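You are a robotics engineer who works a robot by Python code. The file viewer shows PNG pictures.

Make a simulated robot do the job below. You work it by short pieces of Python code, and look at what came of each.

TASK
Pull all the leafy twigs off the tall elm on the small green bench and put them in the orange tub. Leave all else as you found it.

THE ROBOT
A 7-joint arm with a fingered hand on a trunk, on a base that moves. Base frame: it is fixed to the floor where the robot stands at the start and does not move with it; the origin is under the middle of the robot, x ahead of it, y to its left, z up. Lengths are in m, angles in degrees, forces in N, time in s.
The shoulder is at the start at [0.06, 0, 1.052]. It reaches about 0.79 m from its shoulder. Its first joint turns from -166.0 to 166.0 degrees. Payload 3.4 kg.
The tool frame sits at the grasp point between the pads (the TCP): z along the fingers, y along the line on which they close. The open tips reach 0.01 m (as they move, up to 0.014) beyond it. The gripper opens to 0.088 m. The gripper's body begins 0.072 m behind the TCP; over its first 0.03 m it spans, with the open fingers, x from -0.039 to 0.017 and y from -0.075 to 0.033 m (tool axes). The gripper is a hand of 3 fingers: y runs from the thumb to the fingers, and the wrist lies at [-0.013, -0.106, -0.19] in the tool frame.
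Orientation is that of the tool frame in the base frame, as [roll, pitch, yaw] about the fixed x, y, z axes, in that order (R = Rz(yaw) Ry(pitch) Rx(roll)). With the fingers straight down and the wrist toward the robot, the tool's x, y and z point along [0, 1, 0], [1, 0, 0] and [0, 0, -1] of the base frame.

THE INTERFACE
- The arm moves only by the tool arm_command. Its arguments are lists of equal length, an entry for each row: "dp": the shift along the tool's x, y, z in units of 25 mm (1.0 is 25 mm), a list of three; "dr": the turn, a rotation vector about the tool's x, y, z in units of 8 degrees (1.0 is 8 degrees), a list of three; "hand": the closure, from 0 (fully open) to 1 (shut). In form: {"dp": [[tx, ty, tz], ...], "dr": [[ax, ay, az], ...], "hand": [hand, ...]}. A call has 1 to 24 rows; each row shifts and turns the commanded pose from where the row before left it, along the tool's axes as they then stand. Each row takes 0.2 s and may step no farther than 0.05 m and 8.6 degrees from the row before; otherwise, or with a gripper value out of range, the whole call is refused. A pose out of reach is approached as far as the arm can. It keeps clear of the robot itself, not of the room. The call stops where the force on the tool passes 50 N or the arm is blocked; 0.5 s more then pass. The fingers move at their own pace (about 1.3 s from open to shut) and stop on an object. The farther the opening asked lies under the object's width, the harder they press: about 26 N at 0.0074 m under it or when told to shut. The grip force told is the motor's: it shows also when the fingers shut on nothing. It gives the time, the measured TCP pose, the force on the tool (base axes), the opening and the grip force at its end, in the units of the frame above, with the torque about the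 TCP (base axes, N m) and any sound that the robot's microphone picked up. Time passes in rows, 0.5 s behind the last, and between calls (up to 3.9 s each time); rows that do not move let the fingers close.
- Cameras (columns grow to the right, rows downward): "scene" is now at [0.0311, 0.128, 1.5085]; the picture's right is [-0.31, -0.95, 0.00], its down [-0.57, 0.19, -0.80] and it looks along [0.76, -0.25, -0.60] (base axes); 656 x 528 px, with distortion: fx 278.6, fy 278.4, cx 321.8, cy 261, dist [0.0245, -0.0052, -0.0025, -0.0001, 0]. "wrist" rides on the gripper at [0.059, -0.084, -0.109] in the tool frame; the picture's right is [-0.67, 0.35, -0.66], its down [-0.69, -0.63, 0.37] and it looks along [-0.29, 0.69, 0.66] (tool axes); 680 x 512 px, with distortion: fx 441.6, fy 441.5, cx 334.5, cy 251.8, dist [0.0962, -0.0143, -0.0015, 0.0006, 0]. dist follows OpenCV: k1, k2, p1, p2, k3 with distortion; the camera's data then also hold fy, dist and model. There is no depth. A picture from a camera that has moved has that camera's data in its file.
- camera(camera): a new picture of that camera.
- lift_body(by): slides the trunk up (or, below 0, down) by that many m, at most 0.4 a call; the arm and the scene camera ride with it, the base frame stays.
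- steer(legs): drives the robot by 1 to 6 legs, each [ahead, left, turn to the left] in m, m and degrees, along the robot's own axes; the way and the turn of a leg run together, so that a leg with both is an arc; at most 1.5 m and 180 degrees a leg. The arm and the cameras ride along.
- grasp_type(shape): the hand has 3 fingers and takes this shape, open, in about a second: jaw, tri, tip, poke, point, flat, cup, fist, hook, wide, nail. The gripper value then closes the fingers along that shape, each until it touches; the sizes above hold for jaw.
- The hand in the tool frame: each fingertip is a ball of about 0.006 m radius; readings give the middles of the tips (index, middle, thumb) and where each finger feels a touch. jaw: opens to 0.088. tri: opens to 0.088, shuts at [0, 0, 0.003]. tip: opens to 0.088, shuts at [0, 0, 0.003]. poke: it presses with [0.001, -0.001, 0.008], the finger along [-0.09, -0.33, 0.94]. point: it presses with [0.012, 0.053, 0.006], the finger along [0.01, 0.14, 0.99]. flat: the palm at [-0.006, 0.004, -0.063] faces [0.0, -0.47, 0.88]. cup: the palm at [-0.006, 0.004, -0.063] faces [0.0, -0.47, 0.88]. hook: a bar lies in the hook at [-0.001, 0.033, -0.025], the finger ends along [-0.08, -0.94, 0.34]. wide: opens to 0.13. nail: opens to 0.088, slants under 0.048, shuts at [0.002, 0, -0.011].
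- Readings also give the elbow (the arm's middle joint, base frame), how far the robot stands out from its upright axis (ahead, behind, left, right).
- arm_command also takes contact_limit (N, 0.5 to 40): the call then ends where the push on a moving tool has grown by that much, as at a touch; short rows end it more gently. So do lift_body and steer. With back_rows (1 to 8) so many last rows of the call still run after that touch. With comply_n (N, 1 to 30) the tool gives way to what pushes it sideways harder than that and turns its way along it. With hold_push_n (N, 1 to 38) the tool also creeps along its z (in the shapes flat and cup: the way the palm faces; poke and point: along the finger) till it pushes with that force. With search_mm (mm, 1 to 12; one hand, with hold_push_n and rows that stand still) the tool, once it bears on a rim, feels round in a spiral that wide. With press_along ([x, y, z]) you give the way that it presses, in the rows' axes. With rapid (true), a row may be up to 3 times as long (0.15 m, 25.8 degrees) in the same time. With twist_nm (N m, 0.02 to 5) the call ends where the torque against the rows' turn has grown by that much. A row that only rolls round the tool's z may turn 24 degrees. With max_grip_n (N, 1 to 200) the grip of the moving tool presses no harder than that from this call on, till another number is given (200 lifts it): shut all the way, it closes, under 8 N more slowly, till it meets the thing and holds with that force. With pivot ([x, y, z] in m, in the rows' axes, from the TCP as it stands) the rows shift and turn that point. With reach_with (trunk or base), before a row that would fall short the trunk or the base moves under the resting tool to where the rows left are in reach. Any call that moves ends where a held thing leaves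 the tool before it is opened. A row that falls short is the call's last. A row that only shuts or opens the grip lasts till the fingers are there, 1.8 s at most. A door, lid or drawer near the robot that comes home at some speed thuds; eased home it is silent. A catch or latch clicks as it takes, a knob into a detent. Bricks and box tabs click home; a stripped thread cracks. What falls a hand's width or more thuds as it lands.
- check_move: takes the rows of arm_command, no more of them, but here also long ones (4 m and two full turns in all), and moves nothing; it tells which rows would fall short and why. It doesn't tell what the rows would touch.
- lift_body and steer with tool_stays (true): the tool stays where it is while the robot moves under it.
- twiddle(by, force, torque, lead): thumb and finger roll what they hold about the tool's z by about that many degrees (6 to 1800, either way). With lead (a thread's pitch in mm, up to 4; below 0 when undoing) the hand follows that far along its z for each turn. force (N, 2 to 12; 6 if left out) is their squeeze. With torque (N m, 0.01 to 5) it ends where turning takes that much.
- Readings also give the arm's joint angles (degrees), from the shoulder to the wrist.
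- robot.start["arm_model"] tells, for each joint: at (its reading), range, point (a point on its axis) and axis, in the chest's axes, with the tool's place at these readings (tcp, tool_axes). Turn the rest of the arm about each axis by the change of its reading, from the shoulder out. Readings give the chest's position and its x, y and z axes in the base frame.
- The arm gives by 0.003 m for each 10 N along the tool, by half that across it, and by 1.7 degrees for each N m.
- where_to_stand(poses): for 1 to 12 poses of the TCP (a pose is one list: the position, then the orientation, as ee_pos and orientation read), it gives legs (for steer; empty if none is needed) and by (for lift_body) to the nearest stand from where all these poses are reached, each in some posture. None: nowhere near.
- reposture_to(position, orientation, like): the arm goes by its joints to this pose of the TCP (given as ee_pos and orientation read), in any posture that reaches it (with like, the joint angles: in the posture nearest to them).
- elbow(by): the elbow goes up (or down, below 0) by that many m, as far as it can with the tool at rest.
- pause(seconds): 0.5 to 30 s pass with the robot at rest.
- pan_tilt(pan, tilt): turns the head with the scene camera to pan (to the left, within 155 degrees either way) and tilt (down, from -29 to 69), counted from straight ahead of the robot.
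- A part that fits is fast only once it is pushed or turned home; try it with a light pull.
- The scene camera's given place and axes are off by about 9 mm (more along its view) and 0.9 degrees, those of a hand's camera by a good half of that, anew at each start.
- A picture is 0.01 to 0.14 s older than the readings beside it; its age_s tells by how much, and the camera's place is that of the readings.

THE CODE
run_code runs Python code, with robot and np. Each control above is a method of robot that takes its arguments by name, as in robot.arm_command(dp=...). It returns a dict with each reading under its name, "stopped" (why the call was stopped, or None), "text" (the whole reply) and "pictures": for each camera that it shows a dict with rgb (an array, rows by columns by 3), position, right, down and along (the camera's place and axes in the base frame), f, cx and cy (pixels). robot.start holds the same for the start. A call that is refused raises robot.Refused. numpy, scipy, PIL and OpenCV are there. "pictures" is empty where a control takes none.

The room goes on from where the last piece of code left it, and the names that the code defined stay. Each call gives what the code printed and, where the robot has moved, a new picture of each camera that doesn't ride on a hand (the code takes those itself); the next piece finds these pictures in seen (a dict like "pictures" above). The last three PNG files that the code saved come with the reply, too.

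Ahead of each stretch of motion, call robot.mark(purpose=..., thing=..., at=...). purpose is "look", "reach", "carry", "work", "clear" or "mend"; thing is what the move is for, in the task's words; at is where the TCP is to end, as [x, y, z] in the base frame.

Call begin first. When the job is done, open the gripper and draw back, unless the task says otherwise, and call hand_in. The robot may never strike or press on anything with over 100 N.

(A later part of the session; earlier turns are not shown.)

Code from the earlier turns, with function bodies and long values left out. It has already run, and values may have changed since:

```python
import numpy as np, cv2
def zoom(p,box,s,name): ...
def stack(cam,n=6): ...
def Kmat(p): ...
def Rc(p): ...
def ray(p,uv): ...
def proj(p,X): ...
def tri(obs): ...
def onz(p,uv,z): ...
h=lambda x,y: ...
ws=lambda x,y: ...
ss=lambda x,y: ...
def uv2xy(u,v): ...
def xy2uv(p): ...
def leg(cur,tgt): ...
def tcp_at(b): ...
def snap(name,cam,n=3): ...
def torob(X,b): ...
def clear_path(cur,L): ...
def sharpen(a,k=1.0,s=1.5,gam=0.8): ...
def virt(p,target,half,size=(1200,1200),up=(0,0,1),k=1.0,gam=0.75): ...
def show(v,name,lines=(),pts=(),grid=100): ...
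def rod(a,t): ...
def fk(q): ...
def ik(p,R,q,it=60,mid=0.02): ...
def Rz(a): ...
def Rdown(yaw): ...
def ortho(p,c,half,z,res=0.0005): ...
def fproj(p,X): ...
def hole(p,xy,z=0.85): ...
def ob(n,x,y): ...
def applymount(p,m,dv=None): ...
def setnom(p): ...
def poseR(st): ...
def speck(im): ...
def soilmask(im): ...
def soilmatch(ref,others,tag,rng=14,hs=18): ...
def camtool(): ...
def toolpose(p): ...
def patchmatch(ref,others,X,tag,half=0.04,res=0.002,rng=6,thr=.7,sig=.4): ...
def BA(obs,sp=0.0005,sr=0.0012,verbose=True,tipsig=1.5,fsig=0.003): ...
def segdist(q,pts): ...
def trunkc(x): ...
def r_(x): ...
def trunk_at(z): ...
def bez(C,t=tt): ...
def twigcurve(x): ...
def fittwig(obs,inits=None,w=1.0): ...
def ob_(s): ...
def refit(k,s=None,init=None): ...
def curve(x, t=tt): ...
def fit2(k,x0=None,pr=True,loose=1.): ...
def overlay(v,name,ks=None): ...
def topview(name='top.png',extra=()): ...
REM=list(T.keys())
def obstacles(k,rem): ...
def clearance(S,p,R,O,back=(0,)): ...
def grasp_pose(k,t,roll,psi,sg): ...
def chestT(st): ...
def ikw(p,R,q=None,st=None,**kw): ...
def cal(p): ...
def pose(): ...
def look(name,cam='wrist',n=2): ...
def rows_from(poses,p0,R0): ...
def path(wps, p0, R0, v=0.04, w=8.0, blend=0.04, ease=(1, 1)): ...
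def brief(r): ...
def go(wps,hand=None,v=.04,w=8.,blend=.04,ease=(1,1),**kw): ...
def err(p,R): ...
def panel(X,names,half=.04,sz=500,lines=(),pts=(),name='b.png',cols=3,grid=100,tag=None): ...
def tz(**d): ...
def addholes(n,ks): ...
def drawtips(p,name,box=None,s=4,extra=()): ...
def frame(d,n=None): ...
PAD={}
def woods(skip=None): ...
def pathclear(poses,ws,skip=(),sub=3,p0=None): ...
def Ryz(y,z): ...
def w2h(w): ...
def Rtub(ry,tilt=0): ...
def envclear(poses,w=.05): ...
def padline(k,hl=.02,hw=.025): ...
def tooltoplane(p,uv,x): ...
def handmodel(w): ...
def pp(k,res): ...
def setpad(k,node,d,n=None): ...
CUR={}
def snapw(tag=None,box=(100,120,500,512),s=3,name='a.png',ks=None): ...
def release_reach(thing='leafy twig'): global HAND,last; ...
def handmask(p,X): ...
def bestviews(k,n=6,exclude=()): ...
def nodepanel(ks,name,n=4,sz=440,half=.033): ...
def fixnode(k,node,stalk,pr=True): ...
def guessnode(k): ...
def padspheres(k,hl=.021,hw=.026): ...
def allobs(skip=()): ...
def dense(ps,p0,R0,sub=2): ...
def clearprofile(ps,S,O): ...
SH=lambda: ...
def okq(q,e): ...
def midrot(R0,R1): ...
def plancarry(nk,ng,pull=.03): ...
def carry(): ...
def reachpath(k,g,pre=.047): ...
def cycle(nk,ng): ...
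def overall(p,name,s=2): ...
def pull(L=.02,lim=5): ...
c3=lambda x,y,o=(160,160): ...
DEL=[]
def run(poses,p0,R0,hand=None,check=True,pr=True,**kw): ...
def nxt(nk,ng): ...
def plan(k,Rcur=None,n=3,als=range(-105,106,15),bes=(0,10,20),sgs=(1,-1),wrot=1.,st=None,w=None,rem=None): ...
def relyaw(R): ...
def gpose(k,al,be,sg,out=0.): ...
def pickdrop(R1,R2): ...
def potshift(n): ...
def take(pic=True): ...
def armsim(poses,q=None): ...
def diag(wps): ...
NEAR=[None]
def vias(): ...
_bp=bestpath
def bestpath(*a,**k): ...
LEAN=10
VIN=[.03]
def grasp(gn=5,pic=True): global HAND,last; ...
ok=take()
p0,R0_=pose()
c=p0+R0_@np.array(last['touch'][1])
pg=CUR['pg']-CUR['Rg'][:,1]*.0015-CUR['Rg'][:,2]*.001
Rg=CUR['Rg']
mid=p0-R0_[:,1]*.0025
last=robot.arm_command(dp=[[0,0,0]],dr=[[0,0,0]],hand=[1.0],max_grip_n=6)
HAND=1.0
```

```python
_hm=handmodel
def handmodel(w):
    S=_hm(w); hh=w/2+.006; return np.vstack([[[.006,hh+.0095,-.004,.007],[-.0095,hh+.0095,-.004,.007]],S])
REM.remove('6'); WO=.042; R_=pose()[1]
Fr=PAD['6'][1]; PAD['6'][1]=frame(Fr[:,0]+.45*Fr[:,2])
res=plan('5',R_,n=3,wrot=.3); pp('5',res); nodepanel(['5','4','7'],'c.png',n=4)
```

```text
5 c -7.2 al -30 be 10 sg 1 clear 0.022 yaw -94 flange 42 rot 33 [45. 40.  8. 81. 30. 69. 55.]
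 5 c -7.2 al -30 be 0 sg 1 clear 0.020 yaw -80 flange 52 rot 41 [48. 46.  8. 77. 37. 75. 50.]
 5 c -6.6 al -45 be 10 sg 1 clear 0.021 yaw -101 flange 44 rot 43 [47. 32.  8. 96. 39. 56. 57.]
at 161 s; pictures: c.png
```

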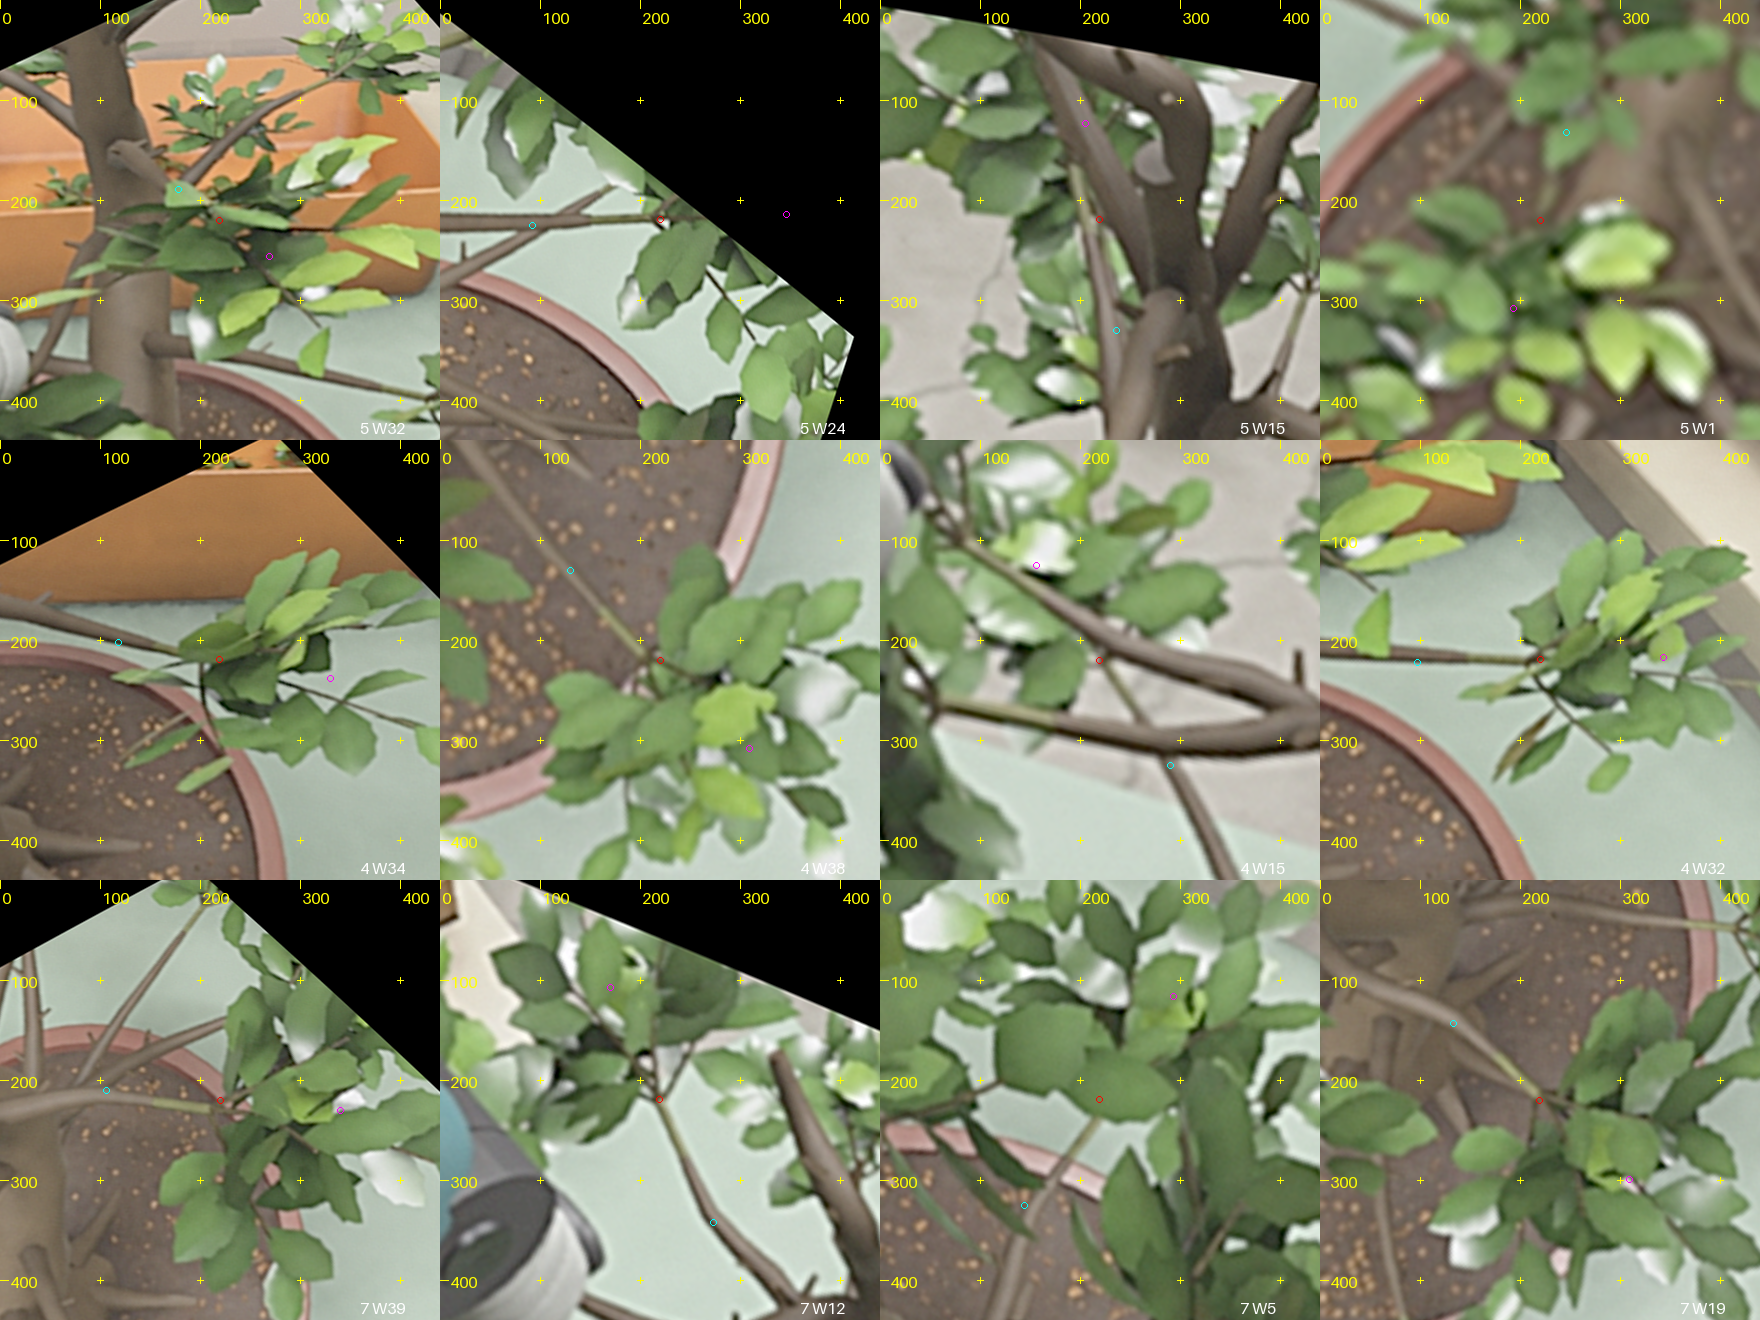

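```python
import inspect
print(REM, CUR)
print(pose())
pp('5',plan('5',pose()[1],n=4,wrot=.3))
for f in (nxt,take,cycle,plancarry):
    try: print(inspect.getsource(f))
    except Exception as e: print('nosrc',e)
```

```text
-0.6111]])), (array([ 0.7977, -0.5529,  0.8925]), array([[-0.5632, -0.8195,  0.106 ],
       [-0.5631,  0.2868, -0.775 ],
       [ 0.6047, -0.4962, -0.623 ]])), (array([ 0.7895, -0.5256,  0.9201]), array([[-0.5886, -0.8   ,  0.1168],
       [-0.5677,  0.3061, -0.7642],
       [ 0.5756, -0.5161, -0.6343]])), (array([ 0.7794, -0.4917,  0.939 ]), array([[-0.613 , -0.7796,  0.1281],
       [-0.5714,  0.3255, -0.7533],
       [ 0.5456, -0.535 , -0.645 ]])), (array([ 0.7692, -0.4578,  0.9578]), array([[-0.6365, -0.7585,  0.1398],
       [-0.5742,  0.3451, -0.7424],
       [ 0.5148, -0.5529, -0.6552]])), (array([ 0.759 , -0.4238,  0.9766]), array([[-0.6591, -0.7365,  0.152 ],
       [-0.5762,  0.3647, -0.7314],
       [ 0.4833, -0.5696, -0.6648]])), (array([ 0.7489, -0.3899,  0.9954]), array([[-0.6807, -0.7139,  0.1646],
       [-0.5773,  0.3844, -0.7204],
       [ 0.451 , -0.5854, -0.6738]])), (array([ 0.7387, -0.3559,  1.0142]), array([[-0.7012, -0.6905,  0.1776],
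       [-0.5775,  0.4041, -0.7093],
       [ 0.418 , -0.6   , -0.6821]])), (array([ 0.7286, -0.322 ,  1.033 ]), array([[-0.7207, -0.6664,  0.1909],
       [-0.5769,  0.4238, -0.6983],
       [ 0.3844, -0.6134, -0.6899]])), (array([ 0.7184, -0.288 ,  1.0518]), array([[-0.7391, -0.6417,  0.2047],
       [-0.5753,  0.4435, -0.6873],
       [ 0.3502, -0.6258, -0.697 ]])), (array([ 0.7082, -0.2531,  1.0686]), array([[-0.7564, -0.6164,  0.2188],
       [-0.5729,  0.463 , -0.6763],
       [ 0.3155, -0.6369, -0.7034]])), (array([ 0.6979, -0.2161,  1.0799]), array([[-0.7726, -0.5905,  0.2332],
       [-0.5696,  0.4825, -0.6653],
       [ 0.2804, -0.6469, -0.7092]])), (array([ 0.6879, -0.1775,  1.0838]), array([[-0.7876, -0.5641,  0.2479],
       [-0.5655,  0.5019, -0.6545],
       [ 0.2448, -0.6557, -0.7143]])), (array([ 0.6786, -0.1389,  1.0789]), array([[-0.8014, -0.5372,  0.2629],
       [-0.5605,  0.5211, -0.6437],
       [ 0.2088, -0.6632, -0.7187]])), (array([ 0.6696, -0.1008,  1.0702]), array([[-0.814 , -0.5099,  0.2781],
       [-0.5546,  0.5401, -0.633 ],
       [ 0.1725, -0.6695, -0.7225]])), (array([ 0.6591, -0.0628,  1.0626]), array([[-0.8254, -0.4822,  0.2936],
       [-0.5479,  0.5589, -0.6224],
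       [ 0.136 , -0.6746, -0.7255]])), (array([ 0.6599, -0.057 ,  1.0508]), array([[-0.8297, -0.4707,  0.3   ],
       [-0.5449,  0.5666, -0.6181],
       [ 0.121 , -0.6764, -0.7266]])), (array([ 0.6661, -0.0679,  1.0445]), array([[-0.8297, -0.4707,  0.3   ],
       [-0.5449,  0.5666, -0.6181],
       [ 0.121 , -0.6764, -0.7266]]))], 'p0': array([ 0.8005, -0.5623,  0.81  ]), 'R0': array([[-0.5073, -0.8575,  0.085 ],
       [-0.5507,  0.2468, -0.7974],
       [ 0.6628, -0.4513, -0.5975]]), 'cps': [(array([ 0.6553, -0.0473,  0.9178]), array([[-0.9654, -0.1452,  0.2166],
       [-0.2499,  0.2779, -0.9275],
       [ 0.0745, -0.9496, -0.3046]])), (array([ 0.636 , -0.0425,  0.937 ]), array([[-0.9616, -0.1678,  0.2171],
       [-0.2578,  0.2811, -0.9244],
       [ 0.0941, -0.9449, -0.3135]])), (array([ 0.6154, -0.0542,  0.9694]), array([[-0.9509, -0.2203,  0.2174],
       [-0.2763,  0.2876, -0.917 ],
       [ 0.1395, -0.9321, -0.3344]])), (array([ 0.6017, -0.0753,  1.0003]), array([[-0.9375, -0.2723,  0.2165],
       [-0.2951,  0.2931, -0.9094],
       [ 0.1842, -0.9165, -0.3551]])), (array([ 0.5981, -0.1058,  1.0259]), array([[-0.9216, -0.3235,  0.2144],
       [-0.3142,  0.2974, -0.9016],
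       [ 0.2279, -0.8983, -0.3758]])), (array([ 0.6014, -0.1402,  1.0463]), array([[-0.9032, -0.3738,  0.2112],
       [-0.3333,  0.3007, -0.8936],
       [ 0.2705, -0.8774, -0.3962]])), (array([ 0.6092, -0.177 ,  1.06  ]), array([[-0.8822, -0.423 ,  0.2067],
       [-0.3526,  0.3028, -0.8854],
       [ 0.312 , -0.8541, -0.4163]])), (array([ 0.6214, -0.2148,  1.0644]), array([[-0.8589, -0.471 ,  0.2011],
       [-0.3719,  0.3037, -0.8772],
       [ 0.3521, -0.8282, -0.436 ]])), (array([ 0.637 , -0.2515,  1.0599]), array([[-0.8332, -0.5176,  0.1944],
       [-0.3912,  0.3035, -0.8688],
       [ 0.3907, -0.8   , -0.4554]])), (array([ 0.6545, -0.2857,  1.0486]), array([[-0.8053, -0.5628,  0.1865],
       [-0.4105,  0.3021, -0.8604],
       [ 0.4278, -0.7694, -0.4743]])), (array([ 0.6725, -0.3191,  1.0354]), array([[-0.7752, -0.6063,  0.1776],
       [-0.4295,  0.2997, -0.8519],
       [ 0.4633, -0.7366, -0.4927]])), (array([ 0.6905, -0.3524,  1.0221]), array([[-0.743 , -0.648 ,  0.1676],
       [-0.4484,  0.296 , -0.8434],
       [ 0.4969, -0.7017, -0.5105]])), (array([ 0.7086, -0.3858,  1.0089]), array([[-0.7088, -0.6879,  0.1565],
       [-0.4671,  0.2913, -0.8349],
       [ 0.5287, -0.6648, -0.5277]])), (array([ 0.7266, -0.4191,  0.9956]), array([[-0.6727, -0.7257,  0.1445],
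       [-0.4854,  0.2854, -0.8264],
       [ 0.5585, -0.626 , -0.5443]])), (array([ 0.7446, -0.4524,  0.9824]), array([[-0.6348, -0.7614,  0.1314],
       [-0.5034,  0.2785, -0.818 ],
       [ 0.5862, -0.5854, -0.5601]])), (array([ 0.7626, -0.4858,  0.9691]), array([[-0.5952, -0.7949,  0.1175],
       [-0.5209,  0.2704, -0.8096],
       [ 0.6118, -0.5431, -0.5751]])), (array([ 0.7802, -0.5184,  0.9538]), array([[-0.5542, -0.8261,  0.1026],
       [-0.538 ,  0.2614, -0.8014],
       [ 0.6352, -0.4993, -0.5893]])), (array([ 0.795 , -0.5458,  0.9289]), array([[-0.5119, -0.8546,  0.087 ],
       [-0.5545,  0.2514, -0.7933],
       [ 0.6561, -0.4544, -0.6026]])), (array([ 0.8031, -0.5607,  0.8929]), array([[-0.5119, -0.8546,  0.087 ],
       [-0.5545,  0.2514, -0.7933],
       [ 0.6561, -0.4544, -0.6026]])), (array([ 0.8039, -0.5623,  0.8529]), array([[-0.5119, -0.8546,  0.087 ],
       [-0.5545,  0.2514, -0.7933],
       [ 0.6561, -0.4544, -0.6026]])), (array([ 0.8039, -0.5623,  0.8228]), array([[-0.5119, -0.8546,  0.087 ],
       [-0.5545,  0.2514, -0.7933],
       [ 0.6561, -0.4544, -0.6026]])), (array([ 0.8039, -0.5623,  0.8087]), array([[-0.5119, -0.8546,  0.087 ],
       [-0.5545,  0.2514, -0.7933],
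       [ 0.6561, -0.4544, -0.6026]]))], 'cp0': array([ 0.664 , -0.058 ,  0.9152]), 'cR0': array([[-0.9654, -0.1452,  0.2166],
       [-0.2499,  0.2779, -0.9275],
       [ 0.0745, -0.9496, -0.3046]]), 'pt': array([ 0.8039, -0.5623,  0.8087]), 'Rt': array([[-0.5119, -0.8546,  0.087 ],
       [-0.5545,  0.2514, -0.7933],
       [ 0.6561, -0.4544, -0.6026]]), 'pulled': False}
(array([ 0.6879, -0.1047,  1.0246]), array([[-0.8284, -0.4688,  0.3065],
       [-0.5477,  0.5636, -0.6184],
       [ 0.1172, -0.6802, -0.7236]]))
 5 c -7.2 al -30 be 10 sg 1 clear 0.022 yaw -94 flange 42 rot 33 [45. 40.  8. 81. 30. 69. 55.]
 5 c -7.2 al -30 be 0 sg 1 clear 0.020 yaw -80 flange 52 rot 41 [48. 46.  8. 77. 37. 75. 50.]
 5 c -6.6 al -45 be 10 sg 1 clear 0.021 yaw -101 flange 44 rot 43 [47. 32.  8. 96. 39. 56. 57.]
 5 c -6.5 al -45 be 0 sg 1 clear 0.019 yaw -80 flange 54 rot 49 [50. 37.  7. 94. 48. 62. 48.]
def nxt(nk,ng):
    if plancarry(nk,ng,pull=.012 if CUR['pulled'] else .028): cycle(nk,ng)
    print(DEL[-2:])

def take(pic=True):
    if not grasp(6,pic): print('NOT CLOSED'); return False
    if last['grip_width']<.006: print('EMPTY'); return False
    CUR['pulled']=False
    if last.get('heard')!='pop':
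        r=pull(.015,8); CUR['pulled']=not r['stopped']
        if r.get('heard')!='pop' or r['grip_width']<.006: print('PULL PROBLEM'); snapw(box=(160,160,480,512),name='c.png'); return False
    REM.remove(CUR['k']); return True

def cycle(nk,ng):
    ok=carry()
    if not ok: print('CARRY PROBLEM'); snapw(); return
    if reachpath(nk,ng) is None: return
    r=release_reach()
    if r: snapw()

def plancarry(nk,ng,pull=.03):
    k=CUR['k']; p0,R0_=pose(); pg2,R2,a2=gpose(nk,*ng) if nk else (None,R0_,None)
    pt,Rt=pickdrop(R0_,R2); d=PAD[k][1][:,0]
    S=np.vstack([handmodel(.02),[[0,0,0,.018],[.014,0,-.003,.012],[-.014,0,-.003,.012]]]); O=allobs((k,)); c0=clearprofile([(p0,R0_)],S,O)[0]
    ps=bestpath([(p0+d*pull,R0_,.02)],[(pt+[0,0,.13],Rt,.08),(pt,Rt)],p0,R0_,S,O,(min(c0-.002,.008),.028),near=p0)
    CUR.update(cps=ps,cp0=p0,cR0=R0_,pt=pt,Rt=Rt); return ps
at 161 s; pictures: none, as the robot has not moved
```

```python
nxt('5',(-30,8,1))
```

```text
drop (0.16, 0.475, 0.5, 25, 16, 22) yaw -86 cost 4.7
rows 17 L 0.63 via [[0.67, -0.17, 1.09], [0.7, -0.29, 1.08]] clear 12 {'wall': 114, 'rim': 23, 'floor': 19} {'arm_tree': 53, 'arm_wall': 99, 'ikerr': np.float64(0.0), 'j4': (70, 95), 'j6': (20, 75), 'j7': 133, 'lean': 35}
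{'t': 165.9, 'stopped': None, 'grip_width': 0.0159, 'grasp_force': 6.3, 'touch': [[0.0049, 0.01, 0.0017], [-0.0094, 0.0096, 0.002], [-0.0006, -0.01, 0.0016]], 'heard': None, 'wrist_force': [0.1, -0.1, -0.3], 'joint angles': [-7.8, 53.1, 16.8, 91.7, -18.8, 19.8, 132.3]} (array([ 0.7, -0.6,  0.9]), array([-0.1,  0.2, -0.3]))
no path
[(array([ 0.8,  0.4, -0.4]), array([-0.08, -0.34,  0.21])), (array([ 2.8, -1.2,  1.3]), array([-0.14,  0.04,  0.16]))]
at 166 s; pictures: scene
```

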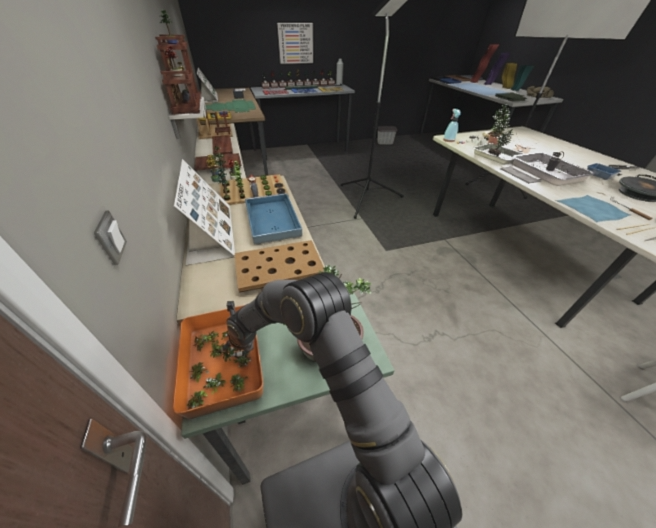

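```python
def diag(k,g,pre=.047):
    pg,Rg,a=gpose(k,*g); p0,R0_=pose(); S=handmodel(WO); O=allobs(); sh=SH(); WV=np.array([.013,.106,.19])
    for d_ in (0,pre,pre+.035):
        p=pg+a*d_; print(d_,p.round(3),'clear %.1f'%(clearprofile([(p,Rg)],S,O)[0]*1e3),'D %.3f'%np.linalg.norm(p-Rg@WV-sh))
    print('start D',np.linalg.norm(p0-R0_@WV-sh),np.linalg.norm(p0+[0,0,.09]-R0_@WV-sh), 'yaw',relyaw(R0_),relyaw(Rg))
diag('5',(-30,8,1))
print(SH(), last['chest position'])
```

```text
0 [ 0.675 -0.078  0.986] clear 8.2 D 0.481
0.047 [ 0.667 -0.033  0.994] clear 26.4 D 0.499
0.082 [0.66  0.001 1.   ] clear 55.7 D 0.515
start D 0.44779520783731863 0.4378257480255528 yaw -86.02165853815643 -92.19873997675518
[ 1.1452 -0.0076  1.102 ] [1.1967, 0.0231, 1.102]
at 166 s; pictures: none, as the robot has not moved
```

```python
def diag2(k,g,pre=.047,n=12):
    pg,Rg,a=gpose(k,*g); p0,R0=pose(); S=handmodel(WO); O=allobs(); sh=SH(); WV=np.array([.013,.106,.19]); NEAR[0]=pg
    head=[(p0+[0,0,.09],None,.05)]; tail=[(pg+a*(pre+.035),Rg,.035),(pg+a*pre,Rg)]; res=[]
    for vi in vias():
        vi=vi[::-1]; ps=path(head+vi+tail,p0,R0,v=.042,w=8.2); dd=dense(ps,p0,R0); cp=clearprofile(dd,S,O)
        d=np.array([p-R@WV-sh for p,R in dd]); D=np.linalg.norm(d,axis=1); lean=90-np.degrees(np.arcsin(d[:,2]/D))-np.degrees(np.arccos(np.clip((.263**2+D*D-.312**2)/(2*.263*D),-1,1)))
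        dist=np.array([np.linalg.norm(p-pg) for p,R in dd]); m=(cp-np.interp(dist,[.045,.11],(.012,.028)))
        res.append((min(m.min(),(lean.min()-LEAN)/1e3,.556-D.max()),m.min(),lean.min(),D.max(),[w[0].round(2).tolist() for w in vi],ps))
    res.sort(key=lambda a:-a[0]); print(len(res))
    for r in res[:n]: print(np.round(r[:4],3),r[4],armsim(r[5]),envclear(r[5],WO))
diag2('5',(-30,8,1))
```

```text
286
[-0.005 -0.005  7.551  0.507] [[0.81, -0.22, 1.16], [0.72, -0.08, 1.16]] {'arm_tree': 61, 'arm_wall': 98, 'ikerr': np.float64(0.0001), 'j4': (70, 111), 'j6': (21, 81), 'j7': 132, 'lean': 7} {'wall': 113, 'rim': 31, 'floor': 34}
[-0.009 -0.009 13.296  0.514] [[0.78, -0.22, 1.16], [0.67, -0.08, 1.16]] {'arm_tree': 61, 'arm_wall': 98, 'ikerr': np.float64(0.0001), 'j4': (68, 107), 'j6': (21, 84), 'j7': 132, 'lean': 13} {'wall': 113, 'rim': 31, 'floor': 34}
[-0.009 -0.009 11.545  0.506] [[0.78, -0.2, 1.18]] {'arm_tree': 61, 'arm_wall': 98, 'ikerr': np.float64(0.0001), 'j4': (71, 108), 'j6': (21, 76), 'j7': 132, 'lean': 11} {'wall': 113, 'rim': 31, 'floor': 34}
[-0.01  -0.005 -0.014  0.506] [[0.84, -0.18, 1.18]] {'arm_tree': 61, 'arm_wall': 98, 'ikerr': np.float64(0.0001), 'j4': (71, 116), 'j6': (21, 77), 'j7': 132, 'lean': 0} {'wall': 113, 'rim': 31, 'floor': 33}
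[-0.01  -0.01  32.733  0.553] [[0.68, -0.28, 1.16], [0.62, -0.14, 1.16]] {'arm_tree': 61, 'arm_wall': 98, 'ikerr': np.float64(0.0001), 'j4': (46, 97), 'j6': (21, 88), 'j7': 132, 'lean': 33} {'wall': 113, 'rim': 31, 'floor': 33}
[-0.011 -0.011 25.869  0.534] [[0.72, -0.26, 1.16], [0.64, -0.13, 1.16]] {'arm_tree': 61, 'arm_wall': 98, 'ikerr': np.float64(0.0001), 'j4': (58, 99), 'j6': (21, 85), 'j7': 132, 'lean': 26} {'wall': 113, 'rim': 31, 'floor': 34}
[-0.012 -0.012 -1.988  0.506] [[0.89, -0.22, 1.04], [0.85, -0.08, 1.04]] {'arm_tree': 61, 'arm_wall': 99, 'ikerr': np.float64(0.0002), 'j4': (71, 135), 'j6': (21, 75), 'j7': 132, 'lean': -2} {'wall': 113, 'rim': 31, 'floor': 34}
[-0.012 -0.008 -1.994  0.506] [[0.85, -0.18, 1.16], [0.76, -0.03, 1.16]] {'arm_tree': 61, 'arm_wall': 98, 'ikerr': np.float64(0.0001), 'j4': (71, 119), 'j6': (21, 85), 'j7': 132, 'lean': -2} {'wall': 113, 'rim': 31, 'floor': 33}
[-0.013 -0.012 -2.6    0.506] [[0.9, -0.2, 1.04], [0.8, -0.04, 1.04]] {'arm_tree': 61, 'arm_wall': 99, 'ikerr': np.float64(0.0001), 'j4': (71, 136), 'j6': (21, 74), 'j7': 132, 'lean': -3} {'wall': 113, 'rim': 31, 'floor': 34}
[-0.015 -0.015  8.985  0.506] [[0.81, -0.22, 1.13], [0.72, -0.08, 1.13]] {'arm_tree': 61, 'arm_wall': 98, 'ikerr': np.float64(0.0001), 'j4': (71, 113), 'j6': (21, 77), 'j7': 132, 'lean': 9} {'wall': 113, 'rim': 31, 'floor': 33}
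[-0.015 -0.015 22.825  0.506] [[0.72, -0.22, 1.18]] {'arm_tree': 61, 'arm_wall': 98, 'ikerr': np.float64(0.0), 'j4': (71, 102), 'j6': (21, 76), 'j7': 132, 'lean': 23} {'wall': 113, 'rim': 31, 'floor': 34}
[-0.015 -0.015 32.479  0.531] [[0.66, -0.25, 1.18]] {'arm_tree': 61, 'arm_wall': 98, 'ikerr': np.float64(0.0001), 'j4': (59, 97), 'j6': (21, 80), 'j7': 132, 'lean': 33} {'wall': 113, 'rim': 31, 'floor': 33}
at 166 s; pictures: none, as the robot has not moved
```

```python
_bp0=_bp
def _bp(head,tail,p0,R0,S,O,need,rev=False,near=None,it=260):
    ps=_bp0(head,tail,p0,R0,S,O,need,rev=rev,near=near,it=it)
    if ps is not None: return ps
    sh=SH(); WV=np.array([.013,.106,.19])
    def length(wps): P=np.array([p0]+[w[0] for w in wps]); return np.linalg.norm(np.diff(P,axis=0),axis=1).sum()
    def ev_(X):
        wps=head+[(x,None,.09) for x in X]+tail
        ps=path(wps,p0,R0,v=.042,w=8.2); dd=dense(ps,p0,R0); cp=clearprofile(dd,S,O)
        d=np.array([p-R@WV-sh for p,R in dd]); D=np.linalg.norm(d,axis=1); lean=90-np.degrees(np.arcsin(d[:,2]/D))-np.degrees(np.arccos(np.clip((.263**2+D*D-.312**2)/(2*.263*D),-1,1)))
        dist=np.array([np.linalg.norm(p-near) for p,R in dd]); m=min((cp-np.interp(dist,[.045,.11],need)).min(),(lean.min()-LEAN)/1e3,.556-D.max())
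        return length(wps)+40*max(0,-m)+(.2 if m<0 else 0),m,ps,cp
    c=[]
    for vi in vias():
        vi=vi[::-1] if rev else vi
        if len(vi)==2: X=np.array([w[0] for w in vi]); c.append((ev_(X)[0],X))
    c.sort(key=lambda a:a[0]); rng=np.random.default_rng(1); sols=[]
    for co,X in c[:4]:
        for i in range(350):
            X2=X+rng.normal(size=X.shape)*rng.choice([.005,.015,.035])*(rng.random((len(X),1))<.7); c2=ev_(X2)[0]
            if c2<co: co,X=c2,X2
        co,m,ps,cp=ev_(X); ar=armsim(ps); ev=envclear(ps,WO)
        if m>=0 and ar['ikerr']<2e-3 and ar['arm_tree']>25 and ar['j4'][0]>25 and ar['j4'][1]<143 and ev['wall']>20 and ev['rim']>12: sols.append((co,X,ps,cp,ar,ev))
        else: print('rej',round(m,4),ar,ev)
    if not sols: print('no path (2)'); return None
    co,X,ps,cp,ar,ev=min(sols,key=lambda a:a[0]); print('rows',len(ps),'L %.2f'%co,'via',X.round(2).tolist(),'clear %.0f'%(cp.min()*1e3),ev,ar); return ps
import time; t0=time.time()
ps=reachpath('5',(-30,8,1)); print(time.time()-t0)
```

```text
no path
rej -0.0096 {'arm_tree': 61, 'arm_wall': 99, 'ikerr': np.float64(0.0001), 'j4': (71, 132), 'j6': (21, 75), 'j7': 132, 'lean': 0} {'wall': 113, 'rim': 31, 'floor': 33}
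rows 20 L 0.77 via [[0.75, -0.34, 1.11], [0.67, -0.19, 1.12]] clear 17 {'wall': 113, 'rim': 31, 'floor': 33} {'arm_tree': 61, 'arm_wall': 98, 'ikerr': np.float64(0.0), 'j4': (70, 97), 'j6': (21, 76), 'j7': 132, 'lean': 29}
14.798687934875488
at 166 s; pictures: none, as the robot has not moved
```

```python
r=release_reach()
if r: snapw()
print(DEL[-1:])
```

```text
{'t': 168.0, 'grip_width': 0.0416, 'touch': [None, [-0.0112, 0.041, -0.0027], None], 'heard': None, 'stopped': None}
still touching
[(array([ 2.8, -1.2,  1.3]), array([-0.14,  0.04,  0.16]))]
at 168 s; pictures: scene
```

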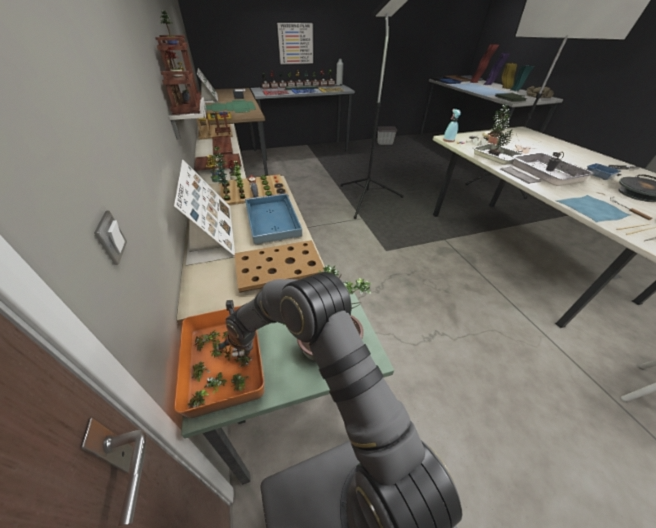

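```python
w=robot.camera(camera='wrist'); from PIL import Image
Image.fromarray(w['pictures']['wrist']['rgb']).resize((1360,1024),Image.LANCZOS).save('a.png'); print(w.get('touch'),w.get('wrist_force'))
```

```text
None None
at 168 s; pictures: a.png
```

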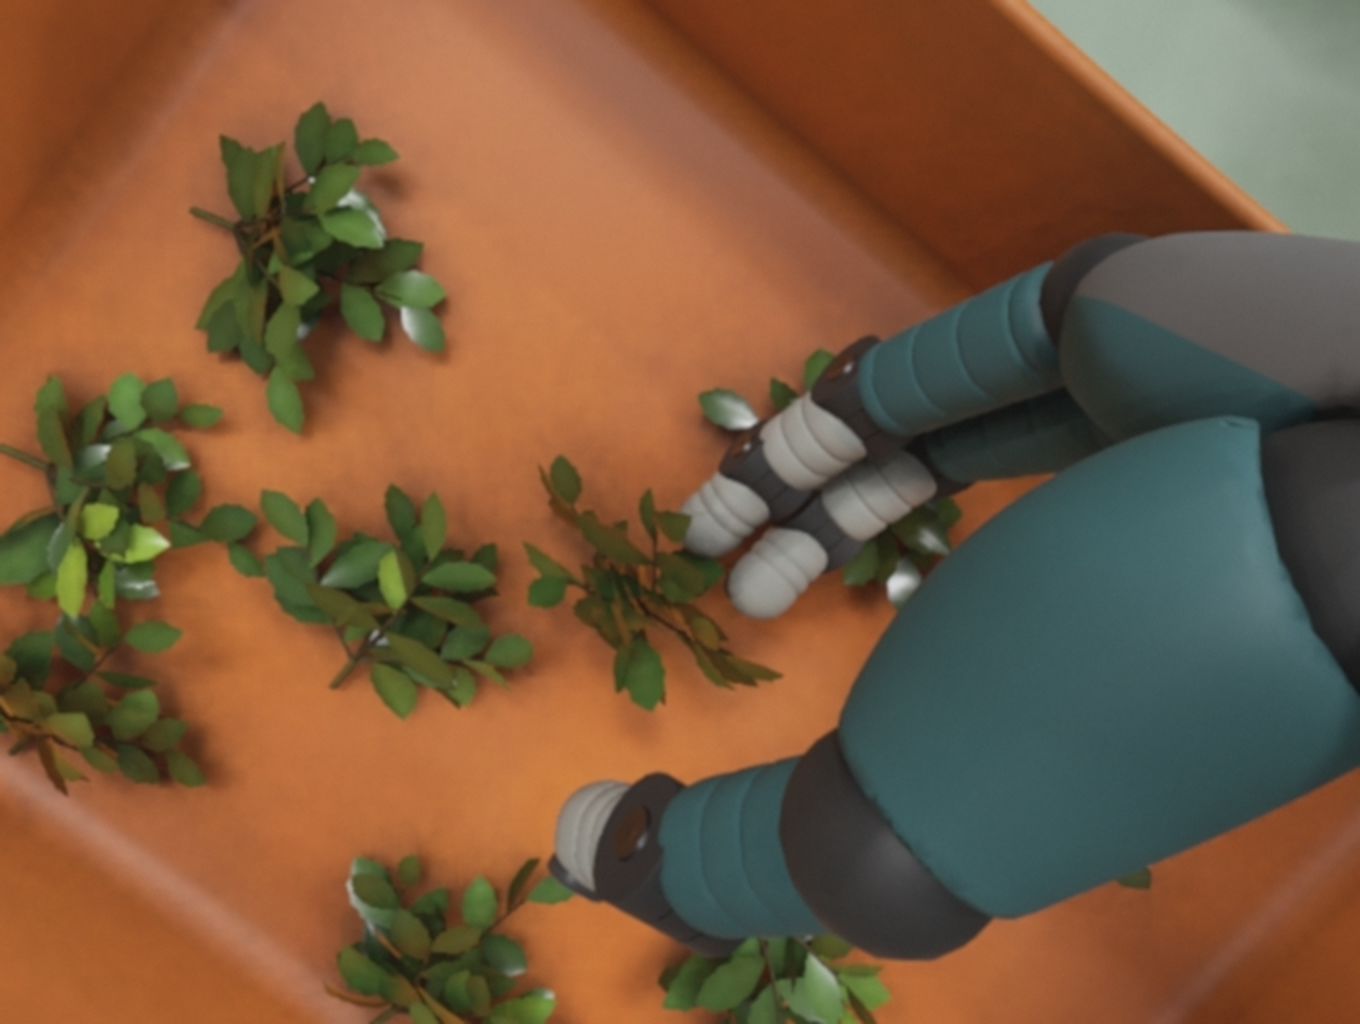

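```python
def goreach(thing='leafy twig'):
    robot.mark(purpose='reach',thing=thing,at=CUR['pg'].tolist())
    r=run(CUR['ps'],CUR['p0'],CUR['R0'])
    if r: print(err(*CUR['ps'][-1])); snapw()
    return r
r=goreach()
```

```text
{'t': 172.7, 'ee_pos': [0.6621, -0.0305, 0.9938], 'orientation': [-107.7, -5.2, -168.4], 'wrist_force': [-1.0, -0.7, 0.0], 'torque': [0.0, 0.02, -0.01], 'grip_width': 0.0441, 'grasp_force': 0.1, 'fingertips': [[0.0059, 0.0278, 0.0026], [-0.0098, 0.0284, 0.0037], [-0.0006, -0.0287, 0.0025]], 'joint angles': [65.6, 50.0, 32.7, 71.2, 10.3, 73.7, 62.8], 'elbow': [0.9557, 0.1011, 1.2475], "joints allow a turn about the tool's z of": [40.0, -160.0]}
(array([ 2.6,  0.7, -2.3]), array([0.2, 0. , 0.3]))
view W40
at 173 s; pictures: scene, a.png
```

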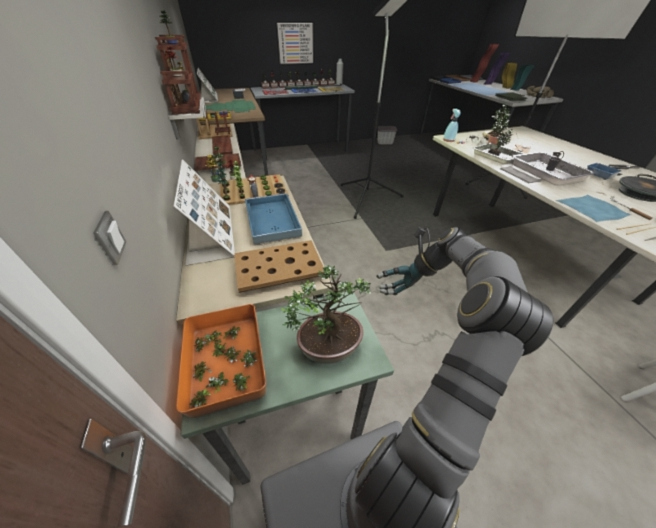

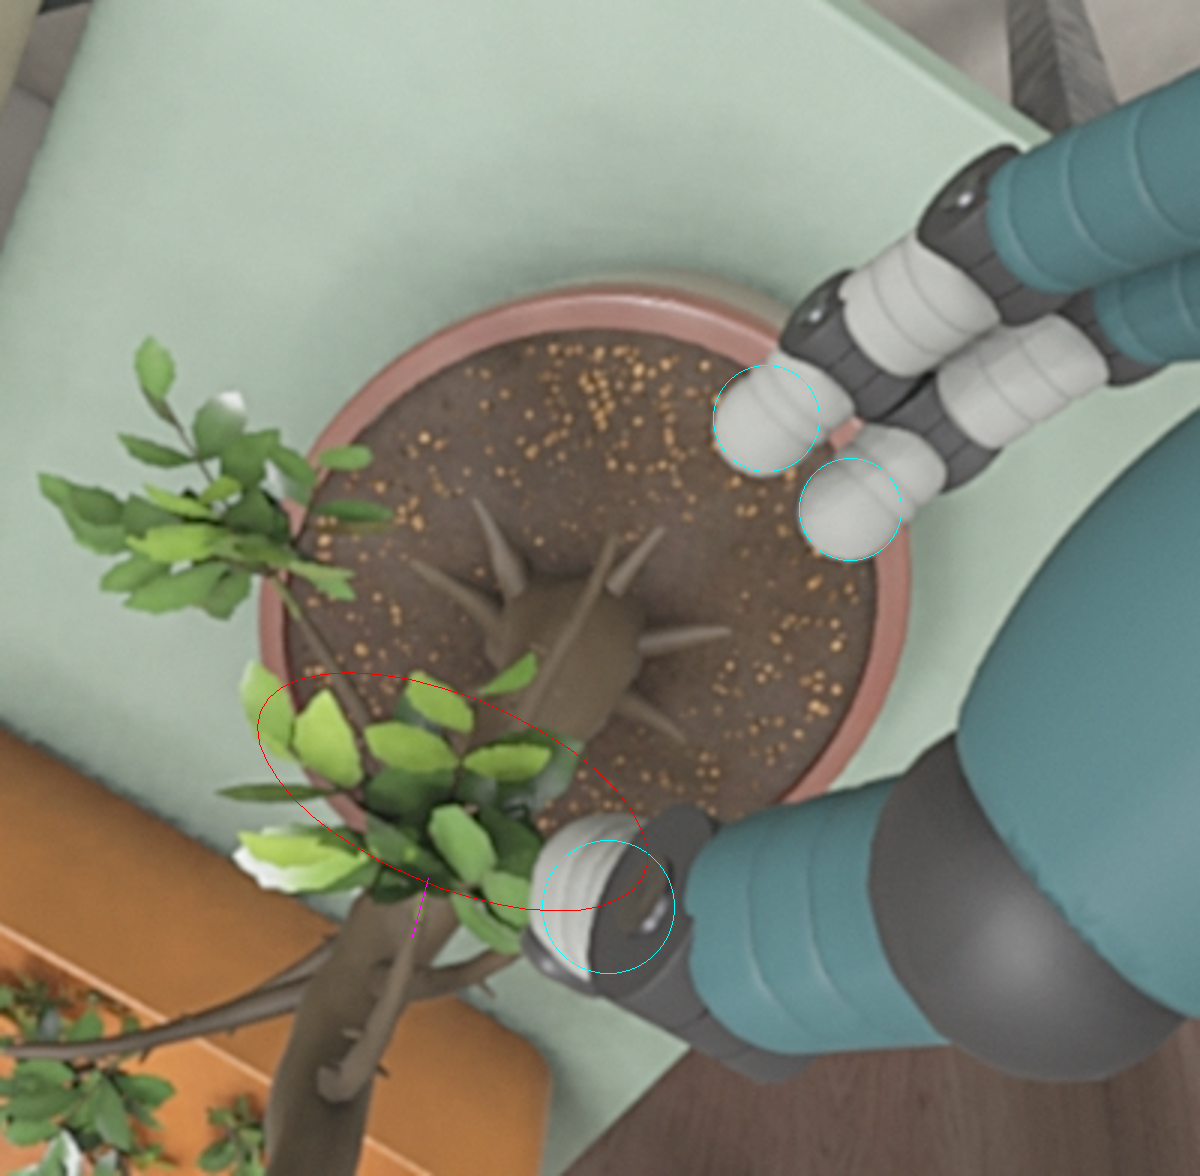

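```python
ok=take(); print(ok,REM)
if ok: pp('4',plan('4',pose()[1],n=4,wrot=.3)); pp('7',plan('7',pose()[1],n=4,wrot=.3))
```

```text
(array([-1.7,  1.9,  0.4]), array([ 0.2,  0.1, -0.1])) {'t': 175.9, 'stopped': None, 'touch': None, 'heard': None, 'wrist_force': [0.0, -0.4, -1.0]}
view W41
{'t': 177.6, 'stopped': None, 'grip_width': 0.015, 'grasp_force': 6.4, 'fingertips': [[0.0051, 0.0128, 0.0042], [-0.009, 0.0097, 0.0025], [0.0001, -0.0181, 0.0022]], 'touch': [[0.0062, 0.0091, 0.0033], [-0.0083, 0.0063, 0.0036], [0.0009, -0.0136, 0.0003]], 'heard': 'pop', 'mean force': [-0.01, -0.05, 0.01], 'torque': [-0.03, -0.02, -0.02]}
view W42
True ['9', '7', '4', '12', '14', '15', '16', '17', '18']
 4 c -4.8 al -75 be 10 sg 1 clear 0.022 yaw -75 flange 50 rot 9 [44. 51. 11. 79. 40. 57. 50.]
 4 c -4.7 al -75 be 0 sg 1 clear 0.021 yaw -40 flange 59 rot 16 [45. 57.  9. 73. 48. 66. 43.]
 4 c -4.4 al -60 be 20 sg 1 clear 0.025 yaw -80 flange 37 rot 13 [38. 52.  9. 68. 24. 64. 54.]
 4 c -3.6 al -90 be 10 sg 1 clear 0.019 yaw -81 flange 53 rot 22 [47. 44. 14. 93. 51. 44. 49.]
 7 c -3.3 al -90 be 10 sg 1 clear 0.020 yaw -38 flange 55 rot 19 [40. 40. 11. 83. 45. 65. 40.]
 7 c -3.3 al -75 be 20 sg 1 clear 0.021 yaw -50 flange 42 rot 27 [34. 40. 10. 75. 30. 67. 42.]
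 7 c -3.1 al -90 be 0 sg 1 clear 0.021 yaw -11 flange 64 rot 26 [40. 47. 10. 77. 50. 74. 35.]
 7 c -2.0 al -90 be 20 sg 1 clear 0.020 yaw -57 flange 47 rot 17 [38. 34. 12. 88. 38. 57. 46.]
at 178 s; pictures: scene, a.png, b.png
```

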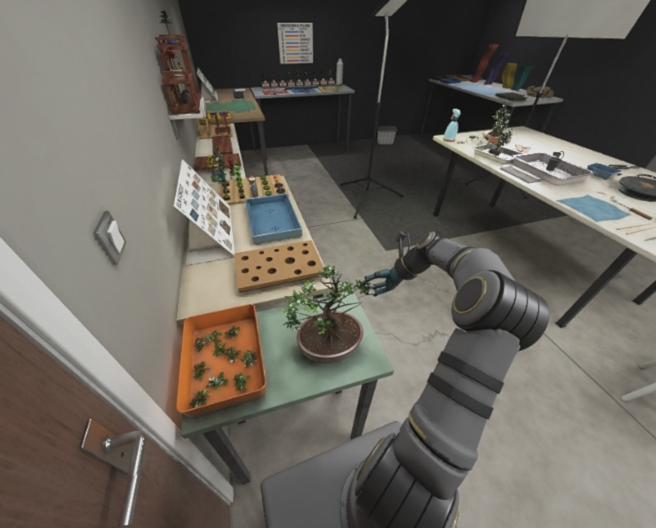

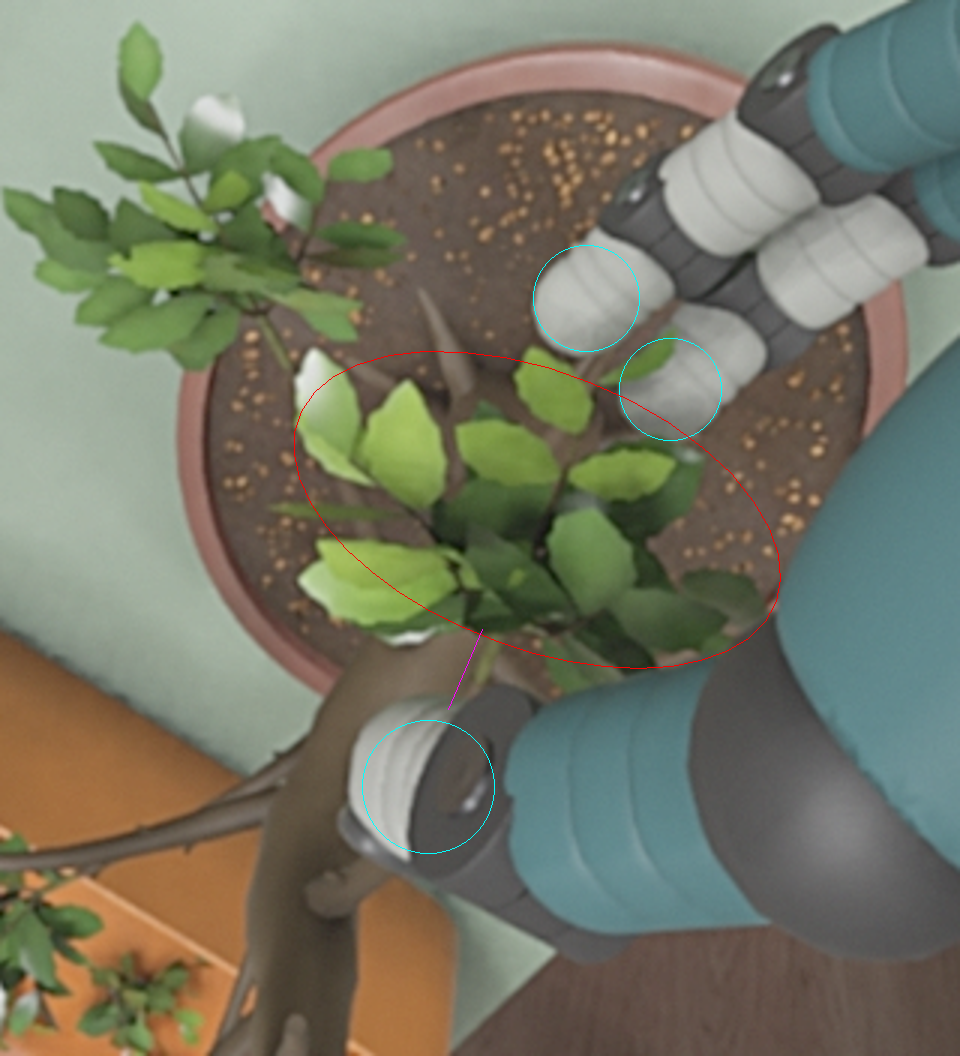

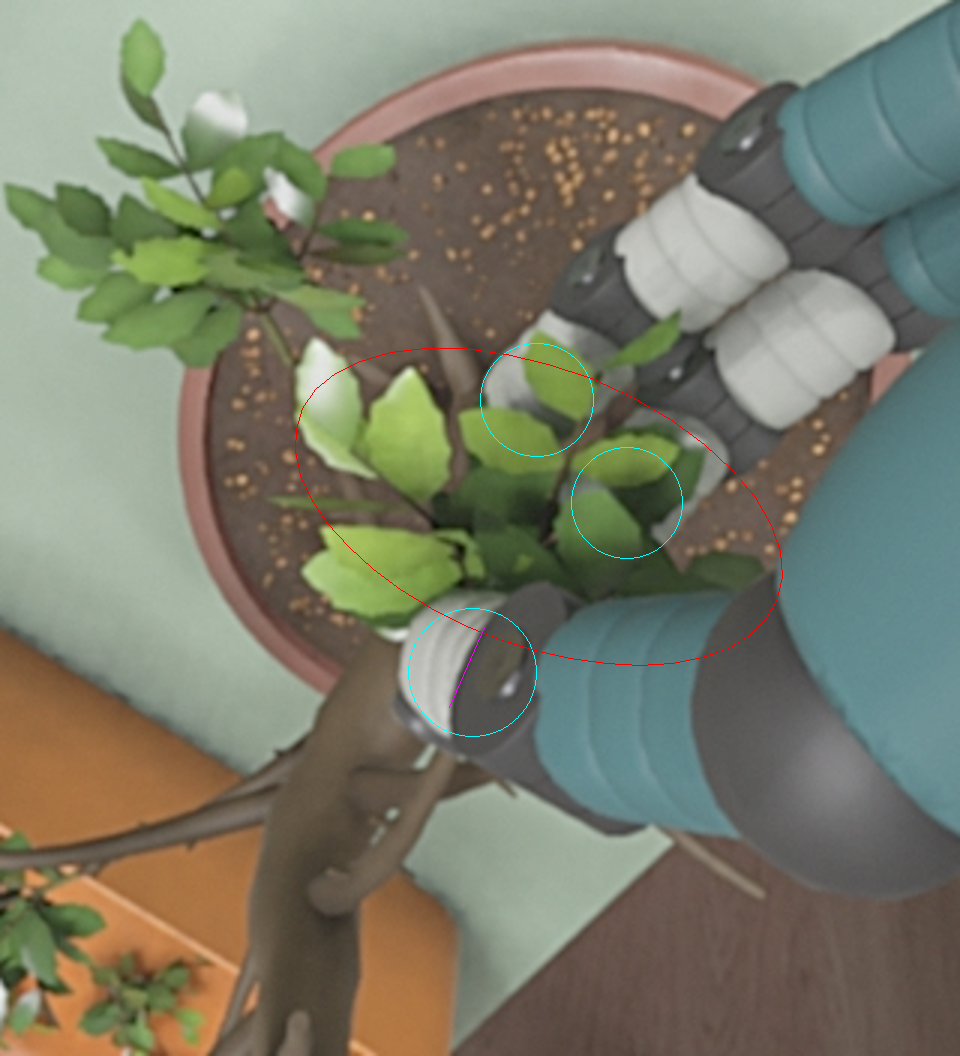

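```python
nodepanel(['4','7'],'a.png')
```

```text
at 178 s; pictures: a.png
```

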